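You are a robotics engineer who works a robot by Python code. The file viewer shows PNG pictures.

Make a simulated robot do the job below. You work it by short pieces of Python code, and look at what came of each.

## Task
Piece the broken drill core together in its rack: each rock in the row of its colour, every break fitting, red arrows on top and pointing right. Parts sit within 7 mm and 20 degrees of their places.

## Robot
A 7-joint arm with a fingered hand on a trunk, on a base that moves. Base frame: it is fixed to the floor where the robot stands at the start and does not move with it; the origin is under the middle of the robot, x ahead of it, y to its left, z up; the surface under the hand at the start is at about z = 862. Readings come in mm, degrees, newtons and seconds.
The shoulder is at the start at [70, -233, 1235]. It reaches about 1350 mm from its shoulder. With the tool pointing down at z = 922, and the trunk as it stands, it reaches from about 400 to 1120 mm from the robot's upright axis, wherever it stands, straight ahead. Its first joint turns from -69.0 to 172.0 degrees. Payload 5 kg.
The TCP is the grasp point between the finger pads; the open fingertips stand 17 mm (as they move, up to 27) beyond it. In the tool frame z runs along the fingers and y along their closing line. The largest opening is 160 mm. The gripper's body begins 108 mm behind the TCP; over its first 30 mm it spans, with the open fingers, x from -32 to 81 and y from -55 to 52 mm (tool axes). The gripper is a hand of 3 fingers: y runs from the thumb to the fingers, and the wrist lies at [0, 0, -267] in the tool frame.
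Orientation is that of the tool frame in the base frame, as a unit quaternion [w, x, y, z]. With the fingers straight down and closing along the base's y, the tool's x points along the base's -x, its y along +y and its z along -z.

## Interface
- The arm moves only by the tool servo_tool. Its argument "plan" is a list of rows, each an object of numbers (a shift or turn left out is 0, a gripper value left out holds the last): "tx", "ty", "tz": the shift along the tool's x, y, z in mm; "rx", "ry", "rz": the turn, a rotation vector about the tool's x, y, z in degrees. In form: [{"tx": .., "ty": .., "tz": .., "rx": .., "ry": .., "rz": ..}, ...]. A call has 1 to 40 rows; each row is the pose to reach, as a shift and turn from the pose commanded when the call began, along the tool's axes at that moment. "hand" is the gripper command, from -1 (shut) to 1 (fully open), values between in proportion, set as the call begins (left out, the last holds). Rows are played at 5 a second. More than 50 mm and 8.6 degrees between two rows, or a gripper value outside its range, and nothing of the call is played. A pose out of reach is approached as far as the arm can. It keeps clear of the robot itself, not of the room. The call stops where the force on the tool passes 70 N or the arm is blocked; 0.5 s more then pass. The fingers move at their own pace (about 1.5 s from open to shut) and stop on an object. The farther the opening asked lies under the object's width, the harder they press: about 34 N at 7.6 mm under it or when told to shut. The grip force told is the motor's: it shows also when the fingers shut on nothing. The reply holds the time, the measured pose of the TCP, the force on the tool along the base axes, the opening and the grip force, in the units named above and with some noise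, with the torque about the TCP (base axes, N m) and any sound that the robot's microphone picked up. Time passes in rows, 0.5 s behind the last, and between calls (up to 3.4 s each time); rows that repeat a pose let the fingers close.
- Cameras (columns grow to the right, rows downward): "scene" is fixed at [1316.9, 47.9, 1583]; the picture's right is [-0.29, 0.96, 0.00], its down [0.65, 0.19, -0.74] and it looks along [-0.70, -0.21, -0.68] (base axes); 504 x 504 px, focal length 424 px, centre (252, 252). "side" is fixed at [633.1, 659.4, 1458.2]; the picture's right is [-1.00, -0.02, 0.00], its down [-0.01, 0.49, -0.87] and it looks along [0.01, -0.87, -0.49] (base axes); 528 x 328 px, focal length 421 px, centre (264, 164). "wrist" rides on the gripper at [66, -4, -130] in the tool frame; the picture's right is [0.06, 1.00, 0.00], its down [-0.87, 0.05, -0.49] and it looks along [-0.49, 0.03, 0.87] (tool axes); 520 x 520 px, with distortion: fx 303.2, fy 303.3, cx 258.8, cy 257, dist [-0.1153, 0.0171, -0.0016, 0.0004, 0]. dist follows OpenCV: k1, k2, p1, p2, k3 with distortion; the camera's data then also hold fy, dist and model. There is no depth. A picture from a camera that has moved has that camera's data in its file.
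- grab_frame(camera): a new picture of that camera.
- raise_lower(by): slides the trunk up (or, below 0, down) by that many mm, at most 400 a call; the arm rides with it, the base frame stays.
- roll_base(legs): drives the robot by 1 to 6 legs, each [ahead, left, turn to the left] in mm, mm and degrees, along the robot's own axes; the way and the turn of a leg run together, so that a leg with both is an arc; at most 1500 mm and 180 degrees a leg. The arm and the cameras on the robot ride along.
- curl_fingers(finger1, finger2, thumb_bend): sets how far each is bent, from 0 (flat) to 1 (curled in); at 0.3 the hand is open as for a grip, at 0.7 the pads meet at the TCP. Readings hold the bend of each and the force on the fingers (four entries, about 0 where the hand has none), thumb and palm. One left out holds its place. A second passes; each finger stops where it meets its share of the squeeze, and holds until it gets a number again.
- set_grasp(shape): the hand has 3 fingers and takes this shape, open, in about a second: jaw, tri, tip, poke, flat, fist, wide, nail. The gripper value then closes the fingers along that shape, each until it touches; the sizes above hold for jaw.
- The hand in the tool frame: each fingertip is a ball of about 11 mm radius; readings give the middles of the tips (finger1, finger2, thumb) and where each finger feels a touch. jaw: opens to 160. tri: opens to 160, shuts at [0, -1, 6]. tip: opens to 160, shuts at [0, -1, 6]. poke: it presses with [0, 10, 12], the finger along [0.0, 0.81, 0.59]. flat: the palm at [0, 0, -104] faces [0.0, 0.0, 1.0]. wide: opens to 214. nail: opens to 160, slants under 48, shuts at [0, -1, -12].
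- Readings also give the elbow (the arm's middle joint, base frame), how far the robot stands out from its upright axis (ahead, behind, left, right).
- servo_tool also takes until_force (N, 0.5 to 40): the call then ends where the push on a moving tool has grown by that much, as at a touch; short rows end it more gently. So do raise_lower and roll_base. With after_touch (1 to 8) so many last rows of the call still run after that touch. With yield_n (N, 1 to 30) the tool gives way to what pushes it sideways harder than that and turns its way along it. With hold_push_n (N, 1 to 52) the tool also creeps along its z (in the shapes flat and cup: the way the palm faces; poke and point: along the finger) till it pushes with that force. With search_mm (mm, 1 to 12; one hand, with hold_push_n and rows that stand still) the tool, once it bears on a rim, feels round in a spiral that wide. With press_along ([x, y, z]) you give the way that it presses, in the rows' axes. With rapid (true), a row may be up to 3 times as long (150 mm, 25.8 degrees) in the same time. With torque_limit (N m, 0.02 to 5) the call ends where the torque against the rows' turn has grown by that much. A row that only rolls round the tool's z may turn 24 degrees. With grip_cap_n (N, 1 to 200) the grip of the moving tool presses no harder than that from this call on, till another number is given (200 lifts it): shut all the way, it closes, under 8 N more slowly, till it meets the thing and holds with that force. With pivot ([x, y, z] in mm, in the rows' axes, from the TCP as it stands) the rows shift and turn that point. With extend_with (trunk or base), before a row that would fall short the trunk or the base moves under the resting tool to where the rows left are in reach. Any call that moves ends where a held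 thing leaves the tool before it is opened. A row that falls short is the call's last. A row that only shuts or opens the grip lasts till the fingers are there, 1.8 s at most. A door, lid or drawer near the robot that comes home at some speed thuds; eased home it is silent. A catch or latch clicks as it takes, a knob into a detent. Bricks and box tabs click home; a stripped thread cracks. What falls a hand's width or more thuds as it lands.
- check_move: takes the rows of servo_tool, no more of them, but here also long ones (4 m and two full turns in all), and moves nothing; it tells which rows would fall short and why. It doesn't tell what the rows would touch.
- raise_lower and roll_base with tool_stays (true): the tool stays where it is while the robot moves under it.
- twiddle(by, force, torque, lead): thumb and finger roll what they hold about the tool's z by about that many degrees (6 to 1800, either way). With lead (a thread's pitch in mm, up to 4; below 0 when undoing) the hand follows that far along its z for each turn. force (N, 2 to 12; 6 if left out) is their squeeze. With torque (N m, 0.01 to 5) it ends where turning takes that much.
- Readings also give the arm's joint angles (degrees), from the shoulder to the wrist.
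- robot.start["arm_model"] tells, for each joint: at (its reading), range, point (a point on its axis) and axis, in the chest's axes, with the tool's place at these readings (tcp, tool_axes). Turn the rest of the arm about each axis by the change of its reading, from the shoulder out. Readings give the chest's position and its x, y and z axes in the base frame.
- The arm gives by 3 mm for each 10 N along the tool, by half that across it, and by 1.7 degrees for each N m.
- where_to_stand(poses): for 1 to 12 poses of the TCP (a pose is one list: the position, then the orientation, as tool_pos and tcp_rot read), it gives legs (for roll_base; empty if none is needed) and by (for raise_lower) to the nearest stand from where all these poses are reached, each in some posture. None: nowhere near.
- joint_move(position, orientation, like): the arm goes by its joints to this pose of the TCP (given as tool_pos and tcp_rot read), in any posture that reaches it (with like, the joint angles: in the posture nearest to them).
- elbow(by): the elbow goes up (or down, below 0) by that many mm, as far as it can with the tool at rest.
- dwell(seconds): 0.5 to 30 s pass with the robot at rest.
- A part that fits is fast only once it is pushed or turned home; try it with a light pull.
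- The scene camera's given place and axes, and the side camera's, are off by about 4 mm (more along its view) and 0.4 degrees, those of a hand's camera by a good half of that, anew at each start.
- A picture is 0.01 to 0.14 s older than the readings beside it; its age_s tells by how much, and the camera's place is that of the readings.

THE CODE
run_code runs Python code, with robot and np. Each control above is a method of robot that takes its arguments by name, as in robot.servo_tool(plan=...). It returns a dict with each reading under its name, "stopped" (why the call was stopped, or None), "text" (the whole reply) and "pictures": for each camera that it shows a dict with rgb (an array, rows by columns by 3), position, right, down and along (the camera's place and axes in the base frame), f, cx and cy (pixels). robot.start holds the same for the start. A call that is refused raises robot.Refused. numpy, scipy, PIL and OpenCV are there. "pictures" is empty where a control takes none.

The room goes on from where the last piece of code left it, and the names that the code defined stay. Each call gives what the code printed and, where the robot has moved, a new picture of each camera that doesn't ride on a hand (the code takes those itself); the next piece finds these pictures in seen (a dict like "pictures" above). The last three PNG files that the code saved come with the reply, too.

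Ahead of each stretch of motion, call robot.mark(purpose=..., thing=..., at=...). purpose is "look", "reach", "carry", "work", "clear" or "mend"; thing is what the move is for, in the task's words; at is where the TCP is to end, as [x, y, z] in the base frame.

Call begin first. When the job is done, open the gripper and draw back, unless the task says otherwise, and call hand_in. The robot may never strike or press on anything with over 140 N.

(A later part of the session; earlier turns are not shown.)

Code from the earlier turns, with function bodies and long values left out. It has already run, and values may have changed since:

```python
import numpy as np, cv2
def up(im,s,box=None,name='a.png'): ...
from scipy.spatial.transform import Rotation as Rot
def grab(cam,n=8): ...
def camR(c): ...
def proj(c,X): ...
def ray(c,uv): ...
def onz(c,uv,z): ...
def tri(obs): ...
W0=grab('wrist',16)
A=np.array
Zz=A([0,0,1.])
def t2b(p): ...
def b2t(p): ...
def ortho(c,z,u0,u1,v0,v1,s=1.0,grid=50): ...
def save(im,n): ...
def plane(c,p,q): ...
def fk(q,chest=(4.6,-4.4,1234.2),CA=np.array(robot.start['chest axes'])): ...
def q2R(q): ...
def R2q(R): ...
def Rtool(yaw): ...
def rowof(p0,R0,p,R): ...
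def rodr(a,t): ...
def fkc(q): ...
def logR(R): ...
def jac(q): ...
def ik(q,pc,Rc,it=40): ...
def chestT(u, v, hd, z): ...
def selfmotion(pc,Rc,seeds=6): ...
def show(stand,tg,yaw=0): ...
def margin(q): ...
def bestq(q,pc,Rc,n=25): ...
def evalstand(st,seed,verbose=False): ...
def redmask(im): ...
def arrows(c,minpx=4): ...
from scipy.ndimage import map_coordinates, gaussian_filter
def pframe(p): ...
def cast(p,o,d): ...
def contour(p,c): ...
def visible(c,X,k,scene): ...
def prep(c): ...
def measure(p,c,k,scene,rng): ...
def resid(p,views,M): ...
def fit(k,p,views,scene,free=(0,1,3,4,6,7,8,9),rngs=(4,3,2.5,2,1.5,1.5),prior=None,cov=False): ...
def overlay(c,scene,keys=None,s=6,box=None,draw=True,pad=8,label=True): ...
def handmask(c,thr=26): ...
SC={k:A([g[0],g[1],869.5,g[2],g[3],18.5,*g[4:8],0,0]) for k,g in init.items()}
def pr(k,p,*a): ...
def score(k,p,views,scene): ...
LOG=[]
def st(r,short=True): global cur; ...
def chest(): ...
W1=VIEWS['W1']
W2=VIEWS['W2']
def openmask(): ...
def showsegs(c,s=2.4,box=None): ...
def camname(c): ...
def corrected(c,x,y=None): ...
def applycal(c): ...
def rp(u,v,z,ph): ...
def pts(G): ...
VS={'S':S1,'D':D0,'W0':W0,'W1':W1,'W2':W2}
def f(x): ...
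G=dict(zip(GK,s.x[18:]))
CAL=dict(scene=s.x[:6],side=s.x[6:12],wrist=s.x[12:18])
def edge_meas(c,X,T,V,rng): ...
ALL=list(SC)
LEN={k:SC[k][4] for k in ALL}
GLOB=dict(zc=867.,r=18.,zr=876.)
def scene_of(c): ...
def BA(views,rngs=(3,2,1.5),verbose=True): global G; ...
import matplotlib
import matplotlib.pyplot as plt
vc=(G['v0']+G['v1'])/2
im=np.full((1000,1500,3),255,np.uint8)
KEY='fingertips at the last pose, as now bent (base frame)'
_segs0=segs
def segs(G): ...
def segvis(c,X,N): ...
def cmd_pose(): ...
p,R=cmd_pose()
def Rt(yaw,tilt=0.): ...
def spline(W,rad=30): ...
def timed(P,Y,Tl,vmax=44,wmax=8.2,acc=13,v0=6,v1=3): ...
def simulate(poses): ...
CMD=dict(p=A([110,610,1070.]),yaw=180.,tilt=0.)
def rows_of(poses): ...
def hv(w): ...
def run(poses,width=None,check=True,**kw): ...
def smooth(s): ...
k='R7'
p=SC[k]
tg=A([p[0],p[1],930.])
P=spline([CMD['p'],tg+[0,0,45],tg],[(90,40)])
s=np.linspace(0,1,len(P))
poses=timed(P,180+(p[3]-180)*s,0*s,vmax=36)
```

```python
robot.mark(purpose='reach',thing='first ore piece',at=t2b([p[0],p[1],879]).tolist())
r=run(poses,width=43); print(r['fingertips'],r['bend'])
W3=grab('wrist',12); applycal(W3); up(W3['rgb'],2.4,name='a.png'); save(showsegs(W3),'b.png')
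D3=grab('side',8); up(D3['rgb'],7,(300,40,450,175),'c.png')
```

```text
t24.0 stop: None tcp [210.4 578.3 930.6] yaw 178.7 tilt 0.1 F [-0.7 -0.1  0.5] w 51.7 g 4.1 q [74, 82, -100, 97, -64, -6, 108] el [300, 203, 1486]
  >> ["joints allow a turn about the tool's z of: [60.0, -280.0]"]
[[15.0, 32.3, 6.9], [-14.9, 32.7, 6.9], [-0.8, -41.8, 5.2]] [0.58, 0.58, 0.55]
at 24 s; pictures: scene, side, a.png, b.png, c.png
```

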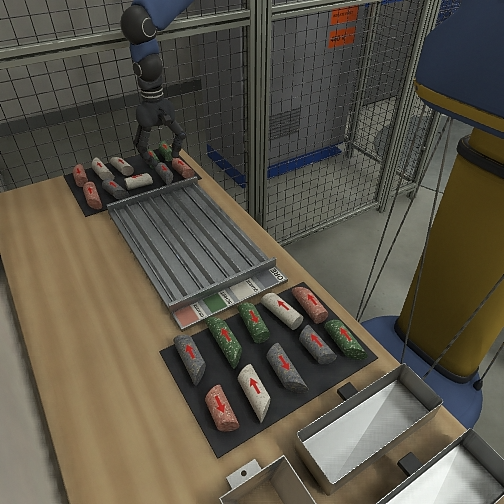

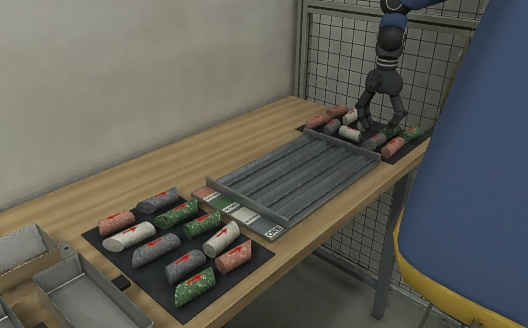

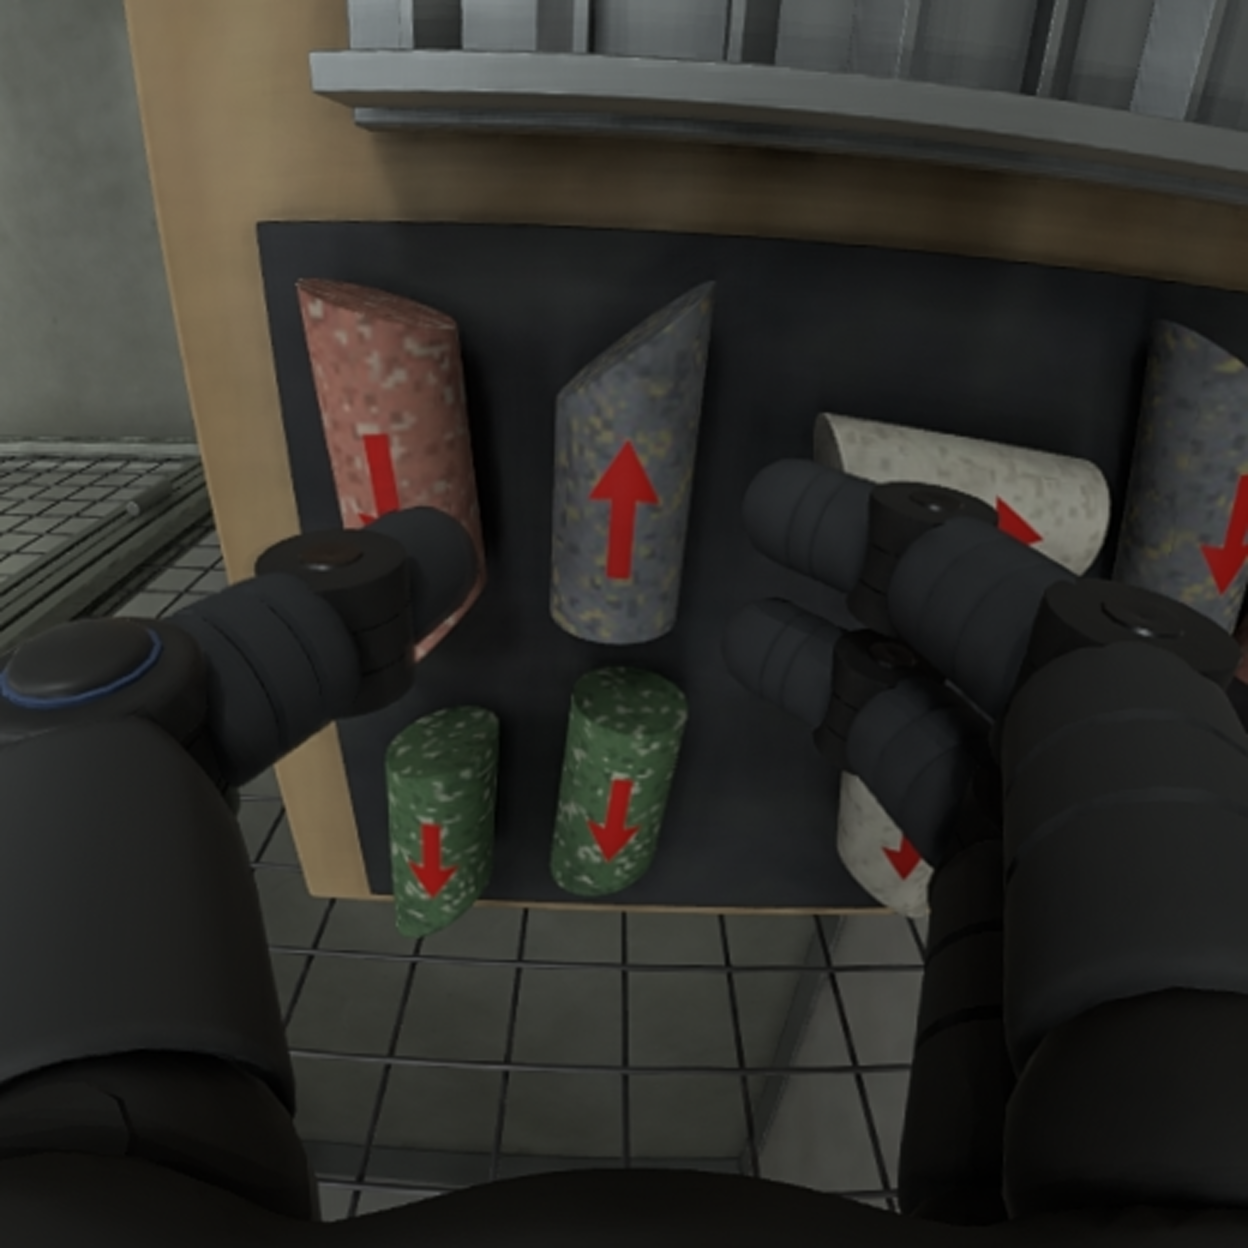

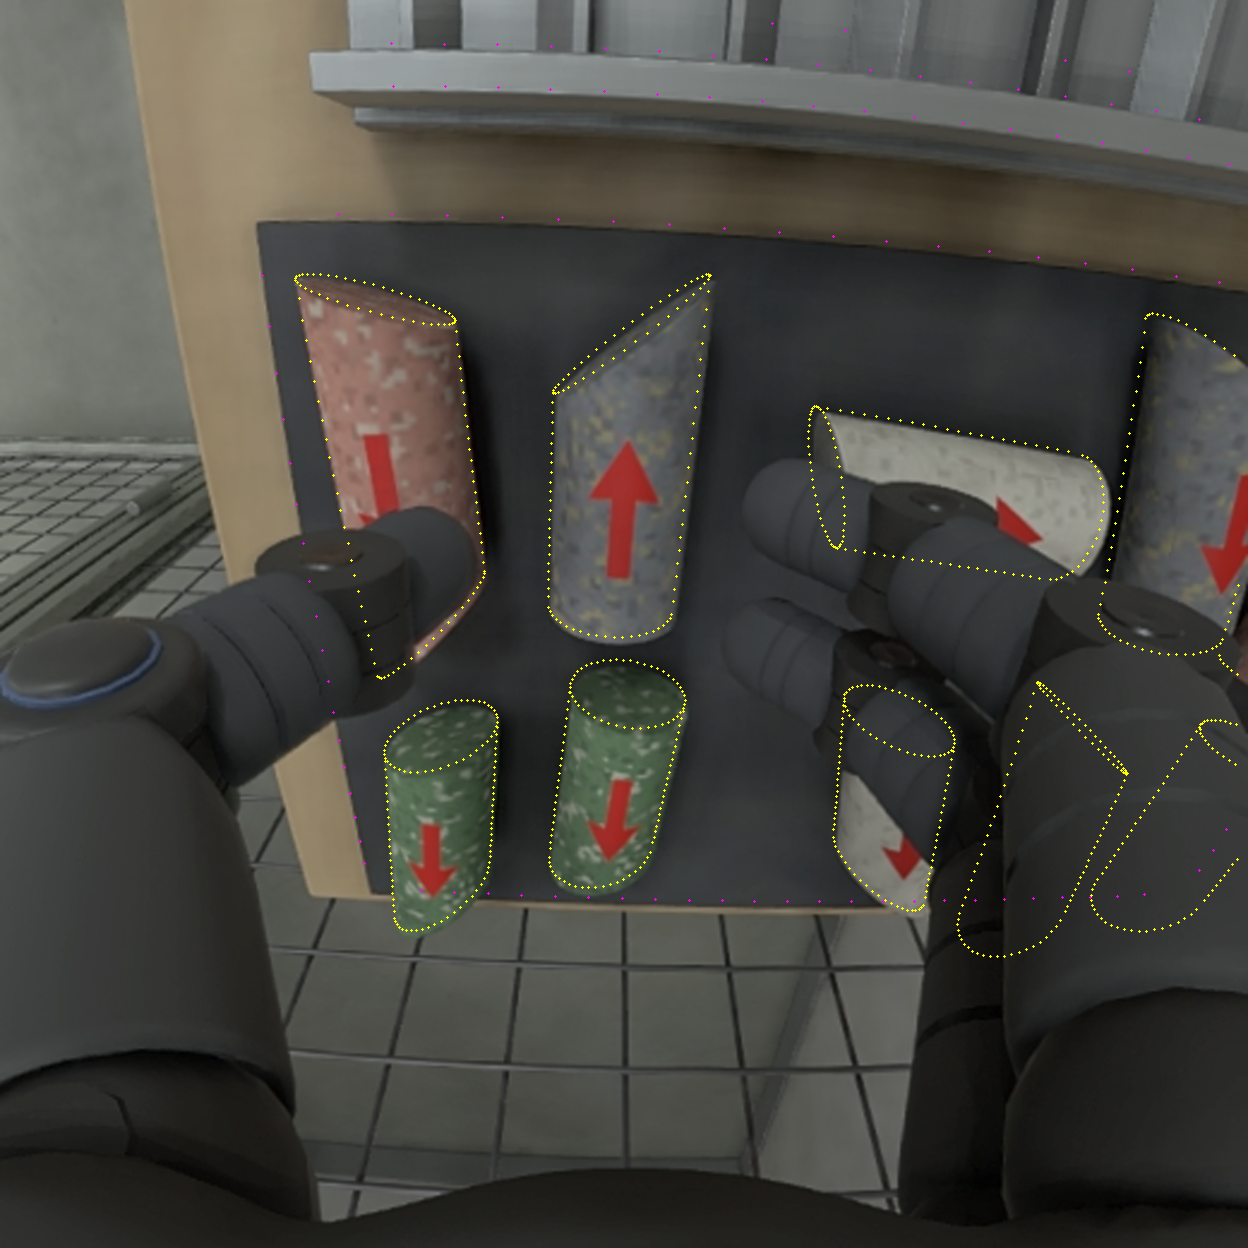

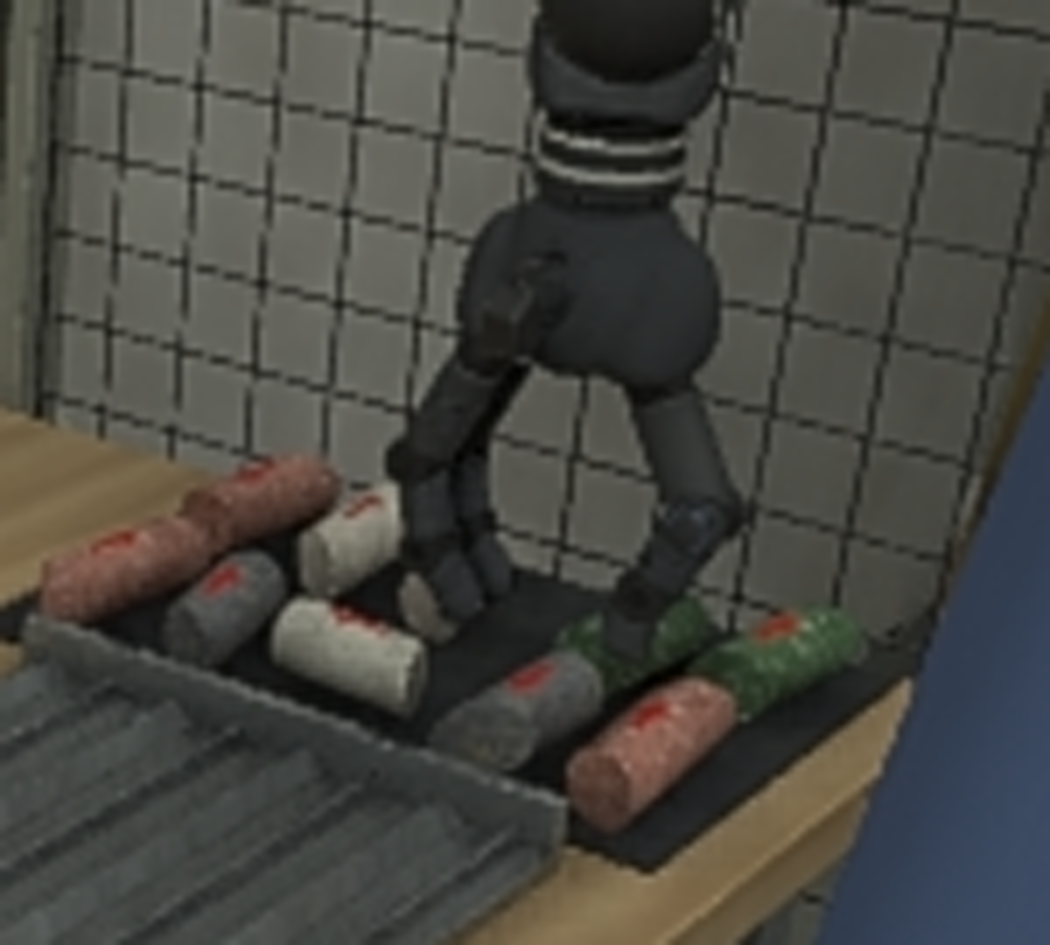

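```python
g=robot.grab_frame(camera='wrist'); print({k:v for k,v in g.items() if k!='pictures'})
W3b=grab('wrist',12); applycal(W3b); up(W3b['rgb'],2.4,name='a.png'); print(W3b['raw'][0],W3['raw'][0])
print(robot.check_move(plan=[dict(tx=0)])['text'])
Rm=q2R(cur['tcp_rot']); pm=A(cur['tool_pos'])
def totool(c,uv,x):
    o=Rm.T@(c['position']-pm); d=Rm.T@ray(c,A(uv)/2.4); return (o+d*(x-o[0])/d[0]).round(1)
print('f1 tip',totool(W3,(797,510),15),'dip',totool(W3,(933,507),28),'pip',totool(W3,(1140,620),30))
print('th tip',totool(W3,(425,555),0),'dip',totool(W3,(328,555),14),'pip',totool(W3,(82,662),17))
```

```text
{'stopped': None, 'text': 'taken', 'taken': ''}
[ 339.1 -487.7 1059.6] [ 339.1 -487.7 1059.6]
every row is in reach
fingertips at the last pose, as now bent (base frame): [[333.0, -551.0, 923.0], [312.0, -573.0, 923.0], [270.0, -513.0, 925.0]]
f1 tip [15.  35.7  8.1] dip [ 28.   48.5 -21.6] pip [ 30.   58.  -59.5]
th tip [  0.  -38.3   9.5] dip [ 14.  -45.8 -21.9] pip [ 17.  -61.9 -59.7]
at 24 s; pictures: scene, side, a.png
```

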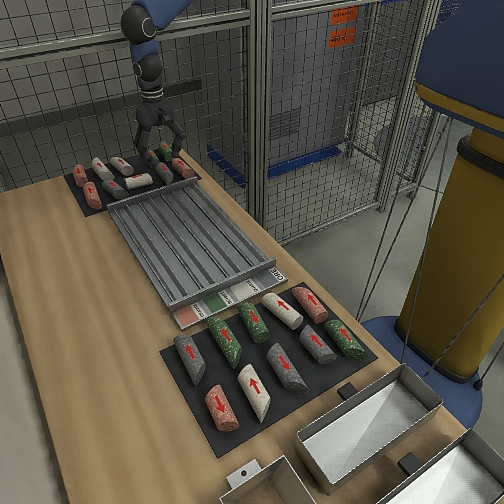

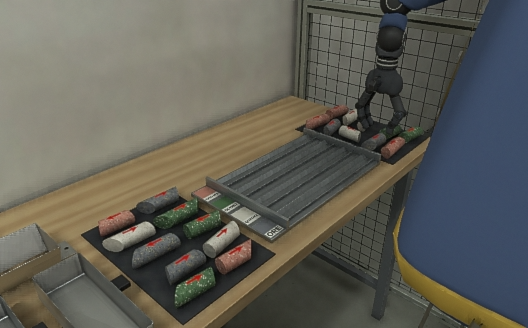

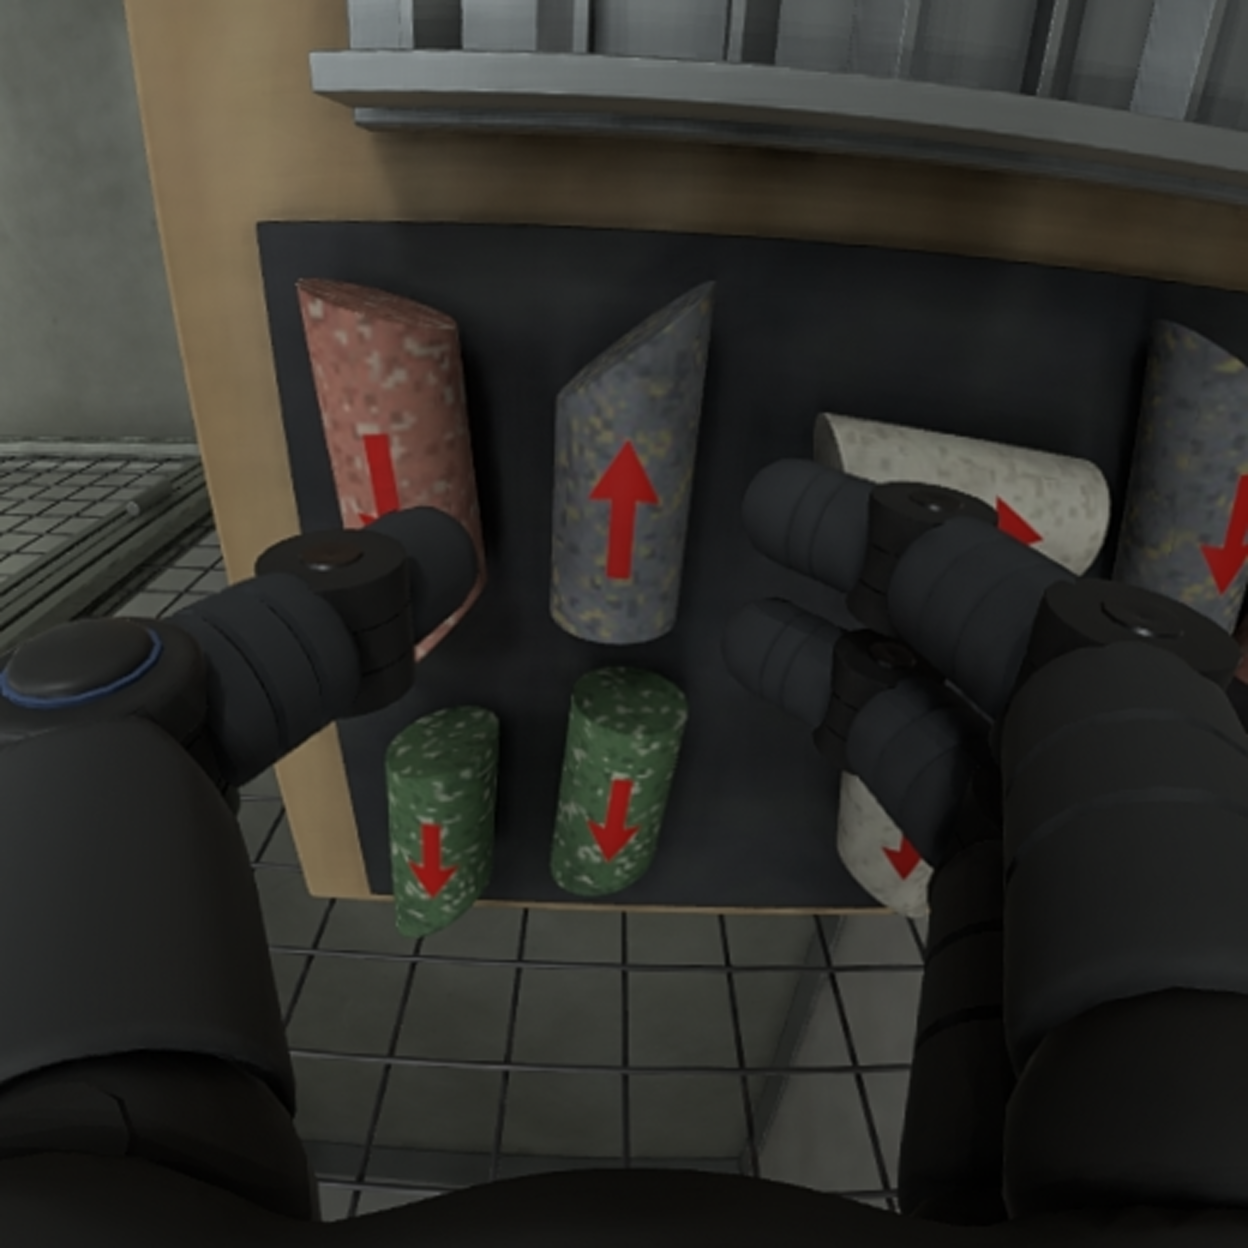

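```python
_uu,_vv=np.meshgrid(np.arange(520)+.5,np.arange(520)+.5); _UV=np.stack([_uu,_vv],-1)
_RAYT=ray(W3,_UV)@Rm; _OT=Rm.T@(W3['position']-pm)
def fmask(tips):
    m=np.zeros((520,520),bool)
    for x,y,z in tips:
        s=np.sign(y); ay=abs(y); J=[(A([x,y,z]),12.2),(A([x,s*(ay+9),-12]),13.5),(A([x,s*(ay+12-(ay-32)*.5),-22]),18.5),(A([x,s*(ay+24-(ay-32)*.3),-60]),22),(A([x,s*32,-115]),24)]
        for (a,ra),(b,rb) in zip(J[:-1],J[1:]):
            for t in np.linspace(0,1,6):
                cc=a+(b-a)*t-_OT; rr=ra+(rb-ra)*t; al=_RAYT@cc; m|=(al>0)&(cc@cc-al*al<rr*rr)
    m[482:]=True; return cv2.dilate(m.astype(np.uint8),np.ones((5,5),np.uint8))>0
def wgrab(n=10):
    c=grab('wrist',n); applycal(c); c['mask']=fmask(cur['fingertips']); c['tcp']=(A(cur['tool_pos']),q2R(cur['tcp_rot'])); return c
W3['mask']=fmask(cur['fingertips']); W3['inst']={k:k for k in ALL}; VS['W3']=W3
im=W3['rgb'].copy(); im[W3['mask'],2]+=60; up(im,1.6,name='a.png')
BA(VS,rngs=(5,3,2,1.5,1.5)); print({n:c['dev'].round(2) for n,c in VS.items() if 'dev' in c})
for k in ('R7','R9','R5','R8','R10'): pr(k,SC[k])
save(showsegs(W3),'b.png')
```

```text
[[  1.62  -1.48 -13.2   -0.1    0.01  -0.03]
 [ -3.41  -2.08  -6.89   0.04  -0.15   0.12]
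 [  0.32  -0.07   3.68   0.03  -0.17   0.04]]
sd [0.66 1.28 2.14 0.08 0.08 0.1 ]
phi -0.2(0.1) uL -304.2(0.7) uR 114.7(0.5) t 7.5(0.1) zw 885.6(2.5) zf 862.4(2.7) v0 515.2(0.5) v1 793.2(0.9) ulab -362.7(0.8) zm 852.4(2.5) aL -635.6(1.4) bL -383.9(0.8) cL 483.9(0.7) dL 856.0(1.0) aR 147.0(0.6) bR 399.9(1.2) cR 483.5(0.6) dR 855.4(1.2) phm -0.2(0.1) pitch 70.2(0.2) hw 8.3(0.1) vc 654.3(0.4) phi -0.21
{'zc': 872.4, 'r': 18.0, 'zr': 876.0} [ 2.48  0.07 30.  ]
red [80.6, 95.4, 70.2, 90.0, 74.8] 411.1
green [70.1, 75.6, 100.7, 79.8, 85.8] 412.0
white [90.6, 70.6, 95.4, 85.8, 70.4] 412.8
ore [75.1, 90.7, 75.1, 90.1, 79.7] 410.6
inner 418.9 rms {'S': 0.22, 'D': 0.23, 'W0': 0.21, 'W1': 0.21, 'W2': 0.21, 'W3': 0.23}
{'W0': array([ 0.24,  0.17, -0.14,  0.01, -0.05, -0.01]), 'W1': array([-0.31, -0.12,  0.2 , -0.02,  0.05,  0.04]), 'W2': array([ 0.24,  0.42, -0.23,  0.07, -0.03, -0.04]), 'W3': array([-0.17, -0.46,  0.19, -0.06,  0.02,  0.01])}
R7   u  209.1 v 580.4 z 872.4 yaw 178.5 L  75.1 r 18.0 tail( 0.00  0.00) head(-0.84  0.00) roll  0.0
R9   u  209.8 v 523.2 z 872.4 yaw   3.9 L  90.0 r 18.0 tail( 0.36  0.00) head(-0.84  0.00) roll  0.0
R5   u  209.3 v 670.6 z 872.4 yaw  84.4 L  70.4 r 18.0 tail(-0.36  0.00) head( 0.00  0.00) roll  0.0
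R8   u  312.3 v 582.6 z 872.4 yaw  -5.6 L  70.1 r 18.0 tail( 0.00  0.00) head(-0.36  0.00) roll  0.0
R10  u  334.4 v 522.6 z 872.4 yaw  -5.2 L  75.6 r 18.0 tail(-0.36  0.00) head(-0.84  0.00) roll  0.0
at 24 s; pictures: a.png, b.png
```

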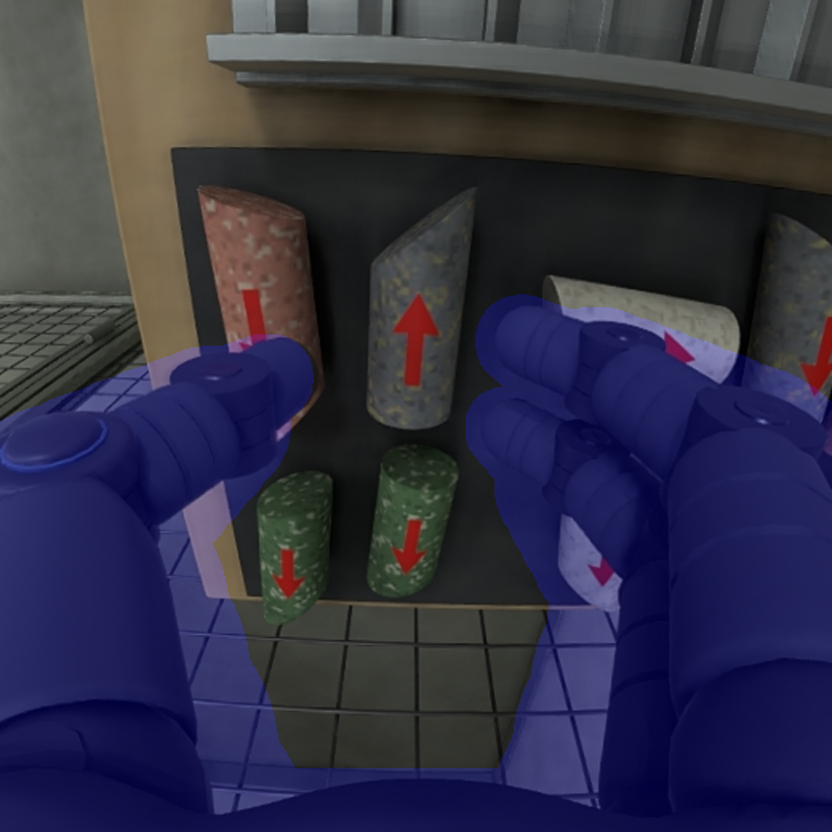

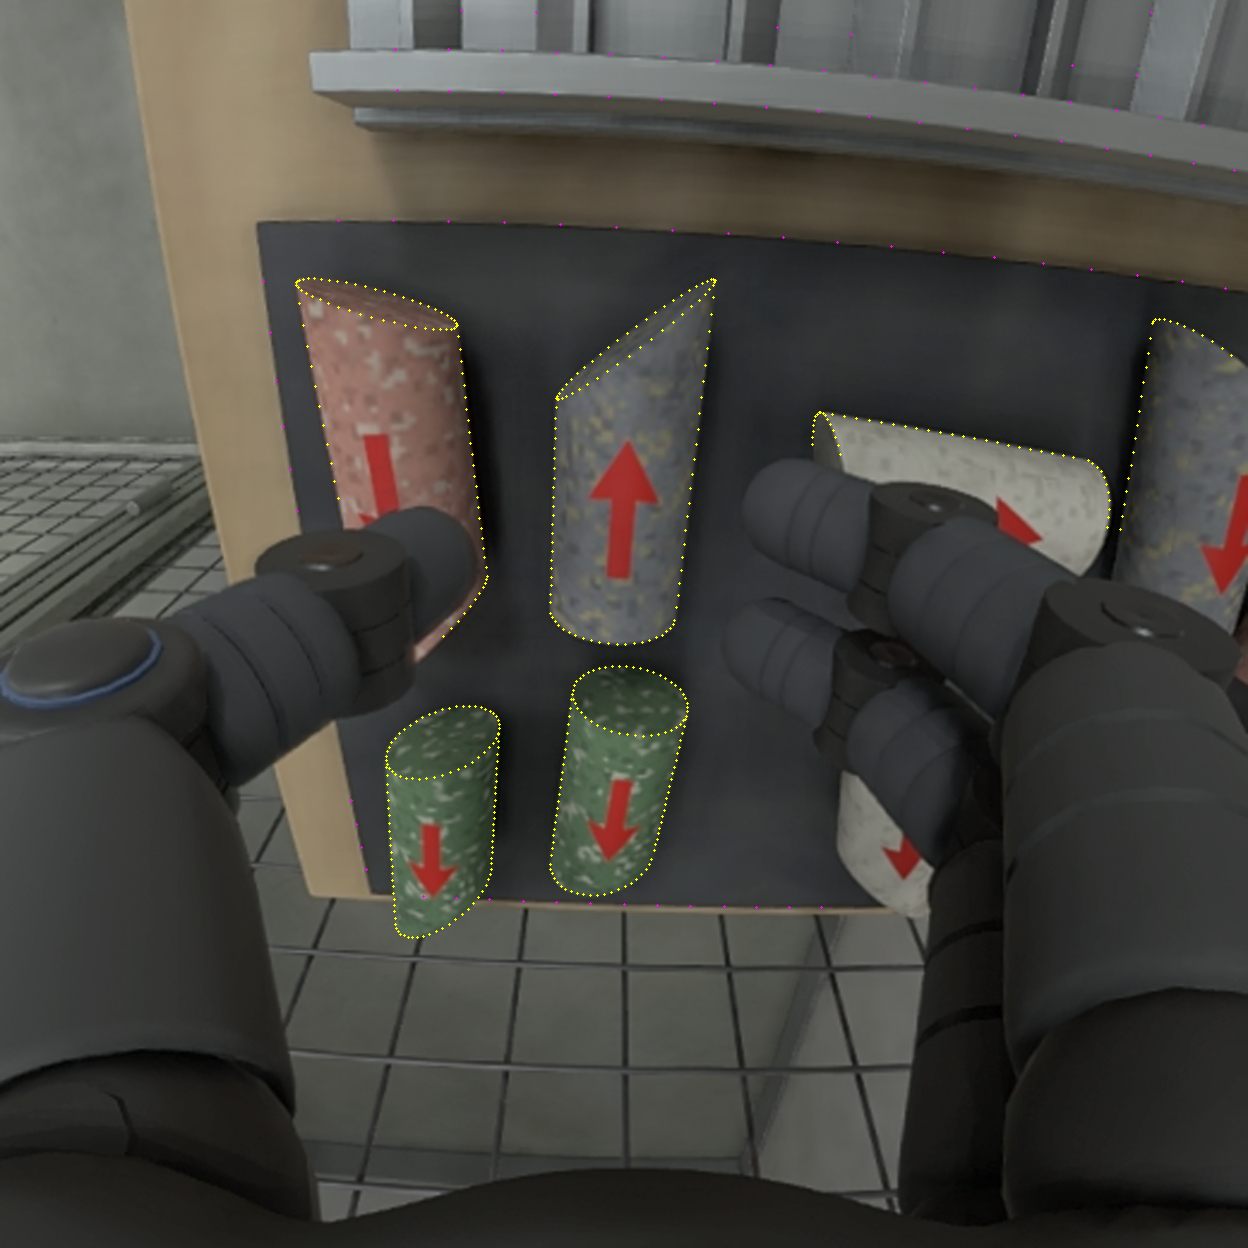

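```python
def tipover(c,tips,pm,Rm,box,s=5):
    im=overlay(c,SC,s=s,box=box,draw=False); im=(255*(im/255.)**.7).astype(np.uint8)
    for t in tips:
        X=pm+Rm@A(t); d=X-c['position']; D=np.linalg.norm(d); d/=D; e1=np.cross(d,Zz); e1/=np.linalg.norm(e1); e2=np.cross(d,e1)
        for a in np.linspace(0,2*np.pi,60):
            q=(proj(c,X+11/np.sqrt(1-121/D**2)*(e1*np.cos(a)+e2*np.sin(a)))-box[:2])*s; cv2.circle(im,(int(q[0]),int(q[1])),1,(255,255,0),-1)
    return im
a=tipover(W3,cur['fingertips'],pm,Rm,(130,170,390,320),5.5)
L2=LOG[-2]
b=tipover(W2,L2['fingertips'],A(L2['tool_pos']),q2R(L2['tcp_rot']),(20,185,150,305),5.5); b2=tipover(W2,L2['fingertips'],A(L2['tool_pos']),q2R(L2['tcp_rot']),(380,185,510,305),5.5)
save(np.vstack([a,np.hstack([b,b2])]),'a.png')
```

```text
at 24 s; pictures: a.png
```

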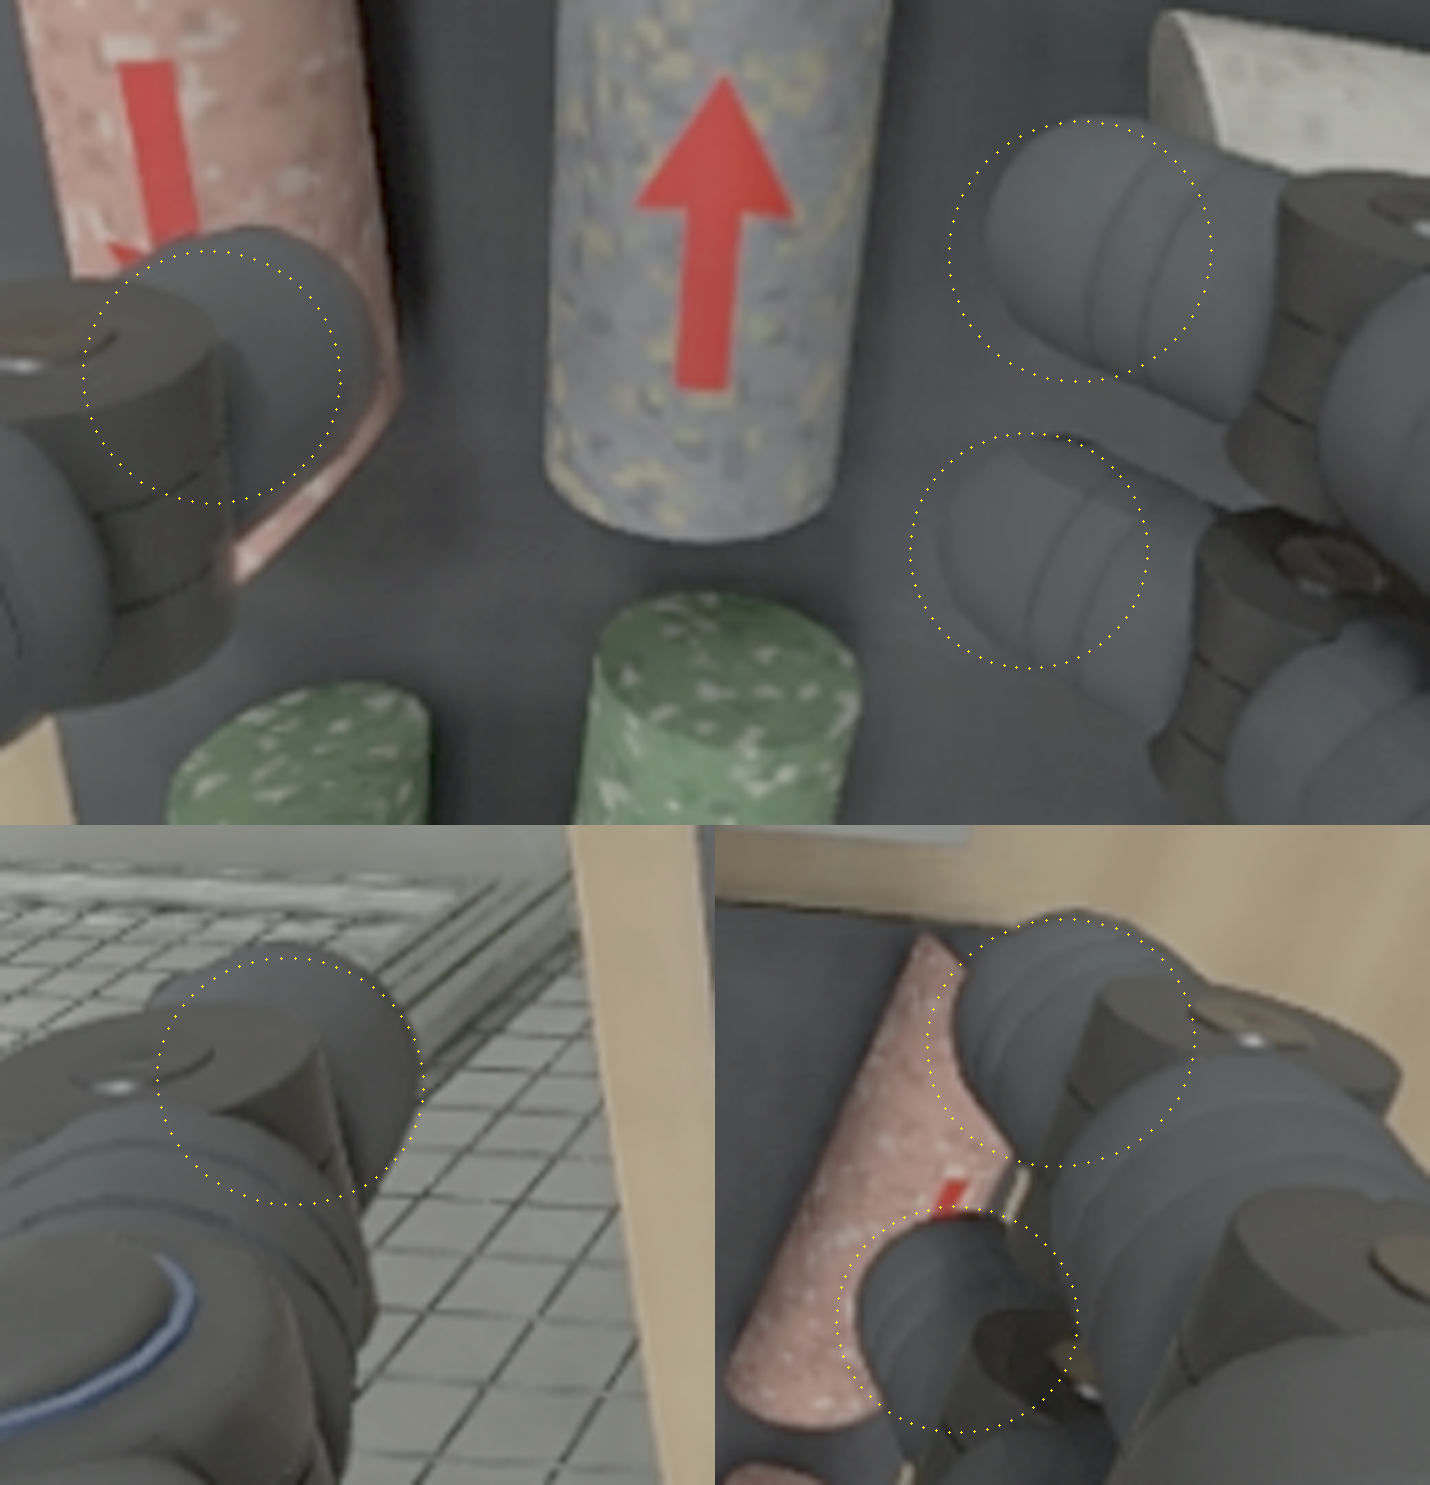

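```python
def line(tg,yaw=None,tilt=None,vmax=14,acc=4,v0=5,v1=3):
    yaw=CMD['yaw'] if yaw is None else yaw; tilt=CMD['tilt'] if tilt is None else tilt
    s=np.linspace(0,1,50); return timed(np.linspace(CMD['p'],A(tg,float),50),CMD['yaw']+(yaw-CMD['yaw'])*s,CMD['tilt']+(tilt-CMD['tilt'])*s,vmax=vmax,acc=acc,v0=v0,v1=v1)
p=SC['R7']
r=run(line([p[0],p[1]+3,903])); print(r['fingertips'],r['bend'],r['finger forces'])
W4=wgrab(); save(showsegs(W4),'a.png')
```

```text
t25.2 stop: None tcp [210.4 581.9 902.6] yaw 178.7 tilt 0.1 F [ 0.   0.  -0.1] w 42.5 g 0.1 q [76, 80, -105, 95, -61, -5, 107] el [291, 218, 1479]
  >> ["joints allow a turn about the tool's z of: [60.0, -280.0]"]
[[15.5, 32.2, 6.0], [-14.5, 31.6, 5.6], [0.1, -33.5, 5.1]] [0.59, 0.59, 0.59] [0.1, 0.0, 0.0, 0.0, 0.1, 0.1]
at 25 s; pictures: scene, side, a.png
```

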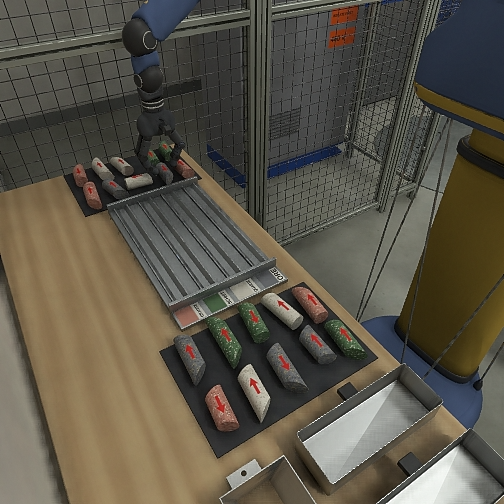

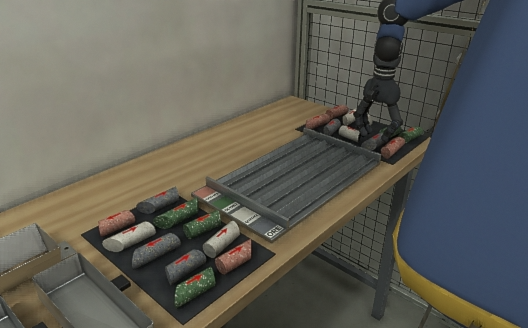

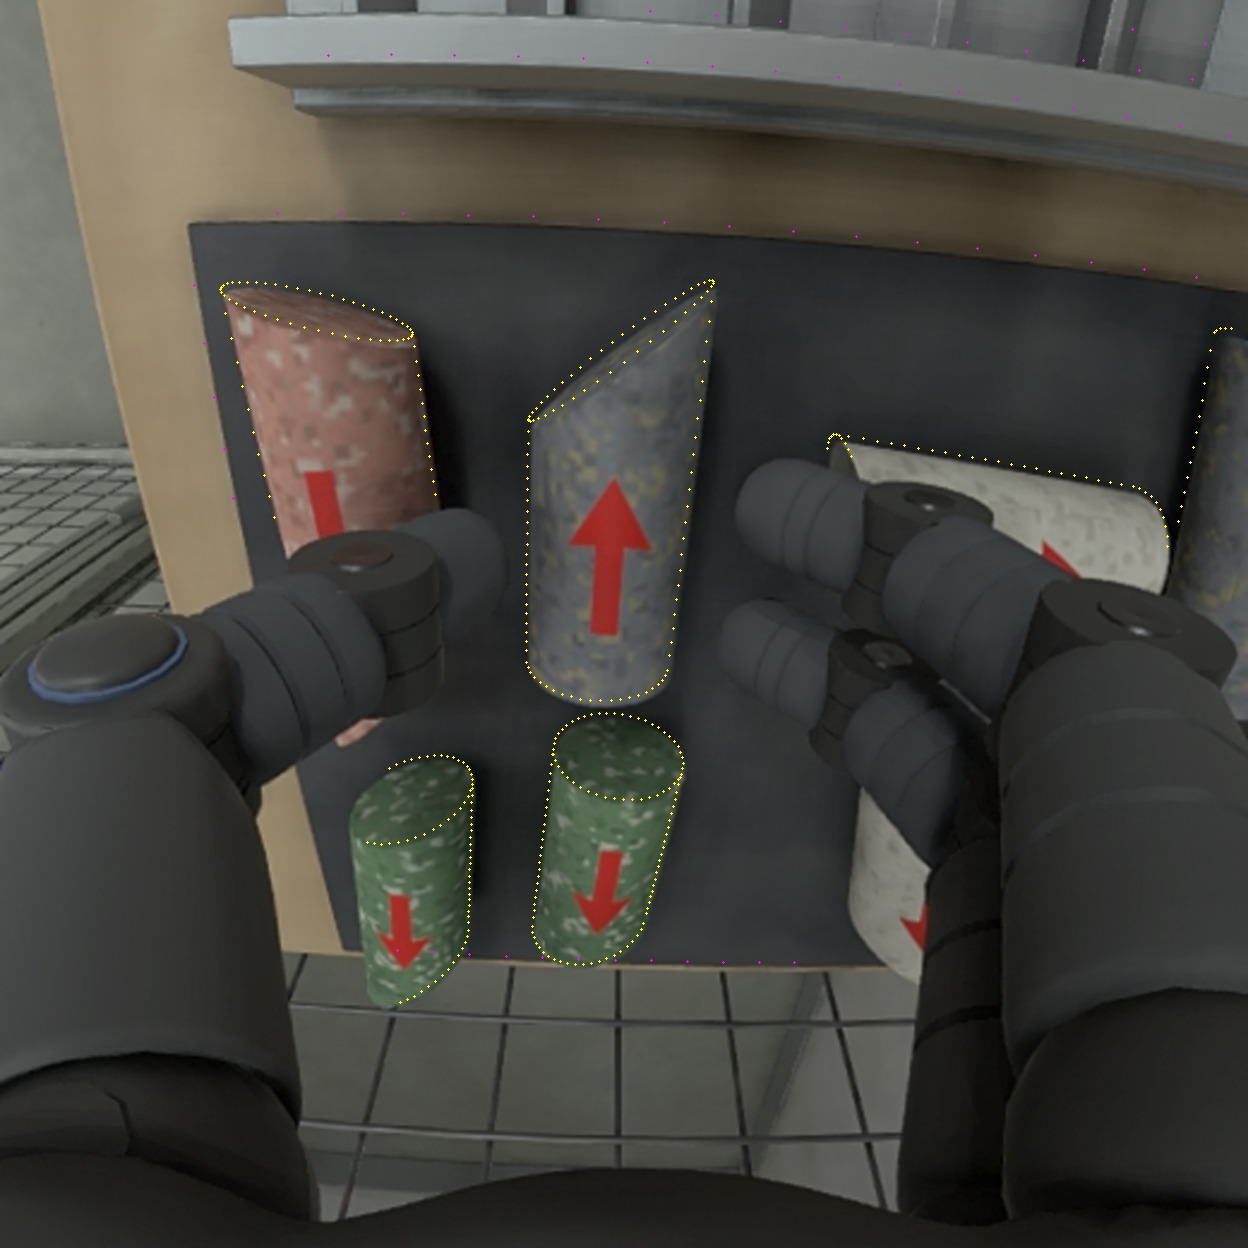

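```python
W4['inst']={k:k for k in ALL}; VS['W4']=W4
BA(VS,rngs=(5,3,2,1.5,1.5)); print({n:c['dev'].round(2) for n,c in VS.items() if 'dev' in c})
for k in ('R7','R9','R5','R8','R10'): pr(k,SC[k])
for n in ('W2','W3','W4'):
    c=VS[n]; L=[l for l in LOG if 'tool_pos' in l][{'W2':-3,'W3':-2,'W4':-1}[n]]; Rq=q2R(L['tcp_rot']); print(n,(Rq.T@(c['raw'][0]-L['tool_pos'])).round(2),Rot.from_matrix(c['raw'][1]@Rq).as_rotvec(degrees=True).round(2))
```

```text
[[  2.13  -1.65 -13.85  -0.11   0.04   0.01]
 [ -2.82  -2.37  -7.52   0.04  -0.12   0.14]
 [  0.14  -0.47   3.28   0.1   -0.2    0.07]]
sd [0.63 1.26 2.13 0.08 0.08 0.1 ]
phi -0.2(0.1) uL -304.3(0.6) uR 115.0(0.5) t 7.4(0.1) zw 885.6(2.5) zf 863.1(2.6) v0 515.3(0.4) v1 793.0(0.8) ulab -362.5(0.8) zm 852.8(2.5) aL -635.7(1.2) bL -383.9(0.7) cL 483.9(0.7) dL 856.1(0.9) aR 147.4(0.5) bR 400.7(1.1) cR 483.5(0.6) dR 855.7(1.1) phm -0.1(0.1) pitch 70.1(0.2) hw 8.3(0.1) vc 654.3(0.4) phi -0.16
{'zc': 872.78, 'r': 18.01, 'zr': 876.0} [ 2.45  0.06 30.  ]
red [80.7, 95.5, 70.2, 90.0, 75.0] 411.5
green [70.2, 75.6, 100.8, 79.9, 85.9] 412.5
white [90.6, 70.8, 95.7, 85.9, 70.4] 413.4
ore [75.1, 90.7, 75.2, 90.1, 79.8] 410.9
inner 419.3 rms {'S': 0.22, 'D': 0.23, 'W0': 0.21, 'W1': 0.21, 'W2': 0.21, 'W3': 0.22, 'W4': 0.25}
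{'W0': array([ 0.25,  0.16, -0.16,  0.  , -0.05, -0.01]), 'W1': array([-0.32, -0.1 ,  0.2 , -0.02,  0.05,  0.04]), 'W2': array([ 0.33,  0.58, -0.22,  0.1 , -0.04, -0.04]), 'W3': array([ 0.05, -0.03,  0.34, -0.02,  0.  , -0.  ]), 'W4': array([-0.3 , -0.62, -0.15, -0.06,  0.02,  0.02])}
R7   u  209.4 v 580.6 z 872.8 yaw 178.5 L  75.1 r 18.0 tail( 0.00  0.00) head(-0.84  0.00) roll  0.0
R9   u  210.1 v 523.4 z 872.8 yaw   3.9 L  90.0 r 18.0 tail( 0.36  0.00) head(-0.84  0.00) roll  0.0
R5   u  209.6 v 670.9 z 872.8 yaw  84.4 L  70.4 r 18.0 tail(-0.36  0.00) head( 0.00  0.00) roll  0.0
R8   u  312.7 v 582.9 z 872.8 yaw  -5.6 L  70.2 r 18.0 tail( 0.00  0.00) head(-0.36  0.00) roll  0.0
R10  u  334.9 v 522.9 z 872.8 yaw  -5.2 L  75.6 r 18.0 tail(-0.36  0.00) head(-0.84  0.00) roll  0.0
W2 [  67.11   -4.69 -128.3 ] [ 23.51  22.2  -84.31]
W3 [  66.99   -3.23 -128.88] [ 23.72  22.19 -84.28]
W4 [  65.5    -3.23 -128.38] [ 23.64  22.1  -84.33]
at 25 s; pictures: none, as the robot has not moved
```

```python
MS=[]
def addmount(c,L):
    Rq=q2R(L['tcp_rot']); MS.append(np.r_[Rq.T@(c['raw'][0]-L['tool_pos']),Rot.from_matrix(c['raw'][1]@Rq).as_rotvec()])
for n,i in (('W1',0),('W2',2),('W3',3),('W4',4)): addmount(VS[n],LOG[i])
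addmount(W0,robot.start); print(A(MS).round(3))
def tcp_of(c):
    """tool pose implied by the (calibrated, localised) camera pose"""
    m=np.mean(MS,0); Rct=Rot.from_rotvec(m[3:]).as_matrix(); x=CAL['wrist']
    pc=m[:3]+Rct.T@x[:3]; Rct=Rot.from_rotvec(np.radians(x[3:])).as_matrix()@Rct
    R=camR(c).T@Rct; return c['position']-R@pc,R
def yawof(R):
    x=b2t(R[:,0]); return np.degrees(np.arctan2(x[1],x[0]))
def wrap(a): return (a+180)%360-180
pt,Rt_=tcp_of(W4); print(b2t(pt),yawof(Rt_),CMD)
p=SC['R7']; want=A([p[0],p[1]+1.2,GLOB['zc']+8.5]); tg=CMD['p']+want-b2t(pt); print(want,tg)
r=run(line(tg,vmax=5,acc=2,v0=2,v1=2),width=39.5,until_force=8); print(r['fingertips'],r['bend'],r['finger forces'])
W5=wgrab(); addmount(W5,cur); save(showsegs(W5),'a.png')
```

```text
[[  65.039   -2.91  -129.163    0.41     0.386   -1.473]
 [  67.11    -4.69  -128.301    0.41     0.387   -1.472]
 [  66.988   -3.233 -128.88     0.414    0.387   -1.471]
 [  65.501   -3.229 -128.383    0.413    0.386   -1.472]
 [  64.635   -4.43  -128.03     0.41     0.384   -1.471]]
[210.14612466 582.06333881 902.23784287] 178.75050544683577 {'p': array([209.11992356, 583.38090914, 903.        ]), 'yaw': np.float64(178.56641399480446), 'tilt': np.float64(0.0)}
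[209.44086284 581.8208732  881.2792132 ] [208.41466173 583.13844353 882.04137033]
t26.9 stop: None tcp [207.2 583.6 884.5] yaw 178.8 tilt 0.7 F [-1.6 -3.3  7.6] w 39.1 g 0.0 q [74, 80, -106, 94, -58, -5, 107] el [292, 223, 1474]
  >> ['touch: [[11.1, 49.2, -2.4], -, [-0.5, -21.3, 8.3]]', "joints allow a turn about the tool's z of: [60.0, -280.0]"]
[[14.0, 28.1, 5.7], [-15.1, 28.8, 5.5], [0.2, -31.9, 5.2]] [0.61, 0.6, 0.6] [7.1, 0.0, 0.0, 0.1, 0.6, 0.0]
at 27 s; pictures: scene, side, a.png
```

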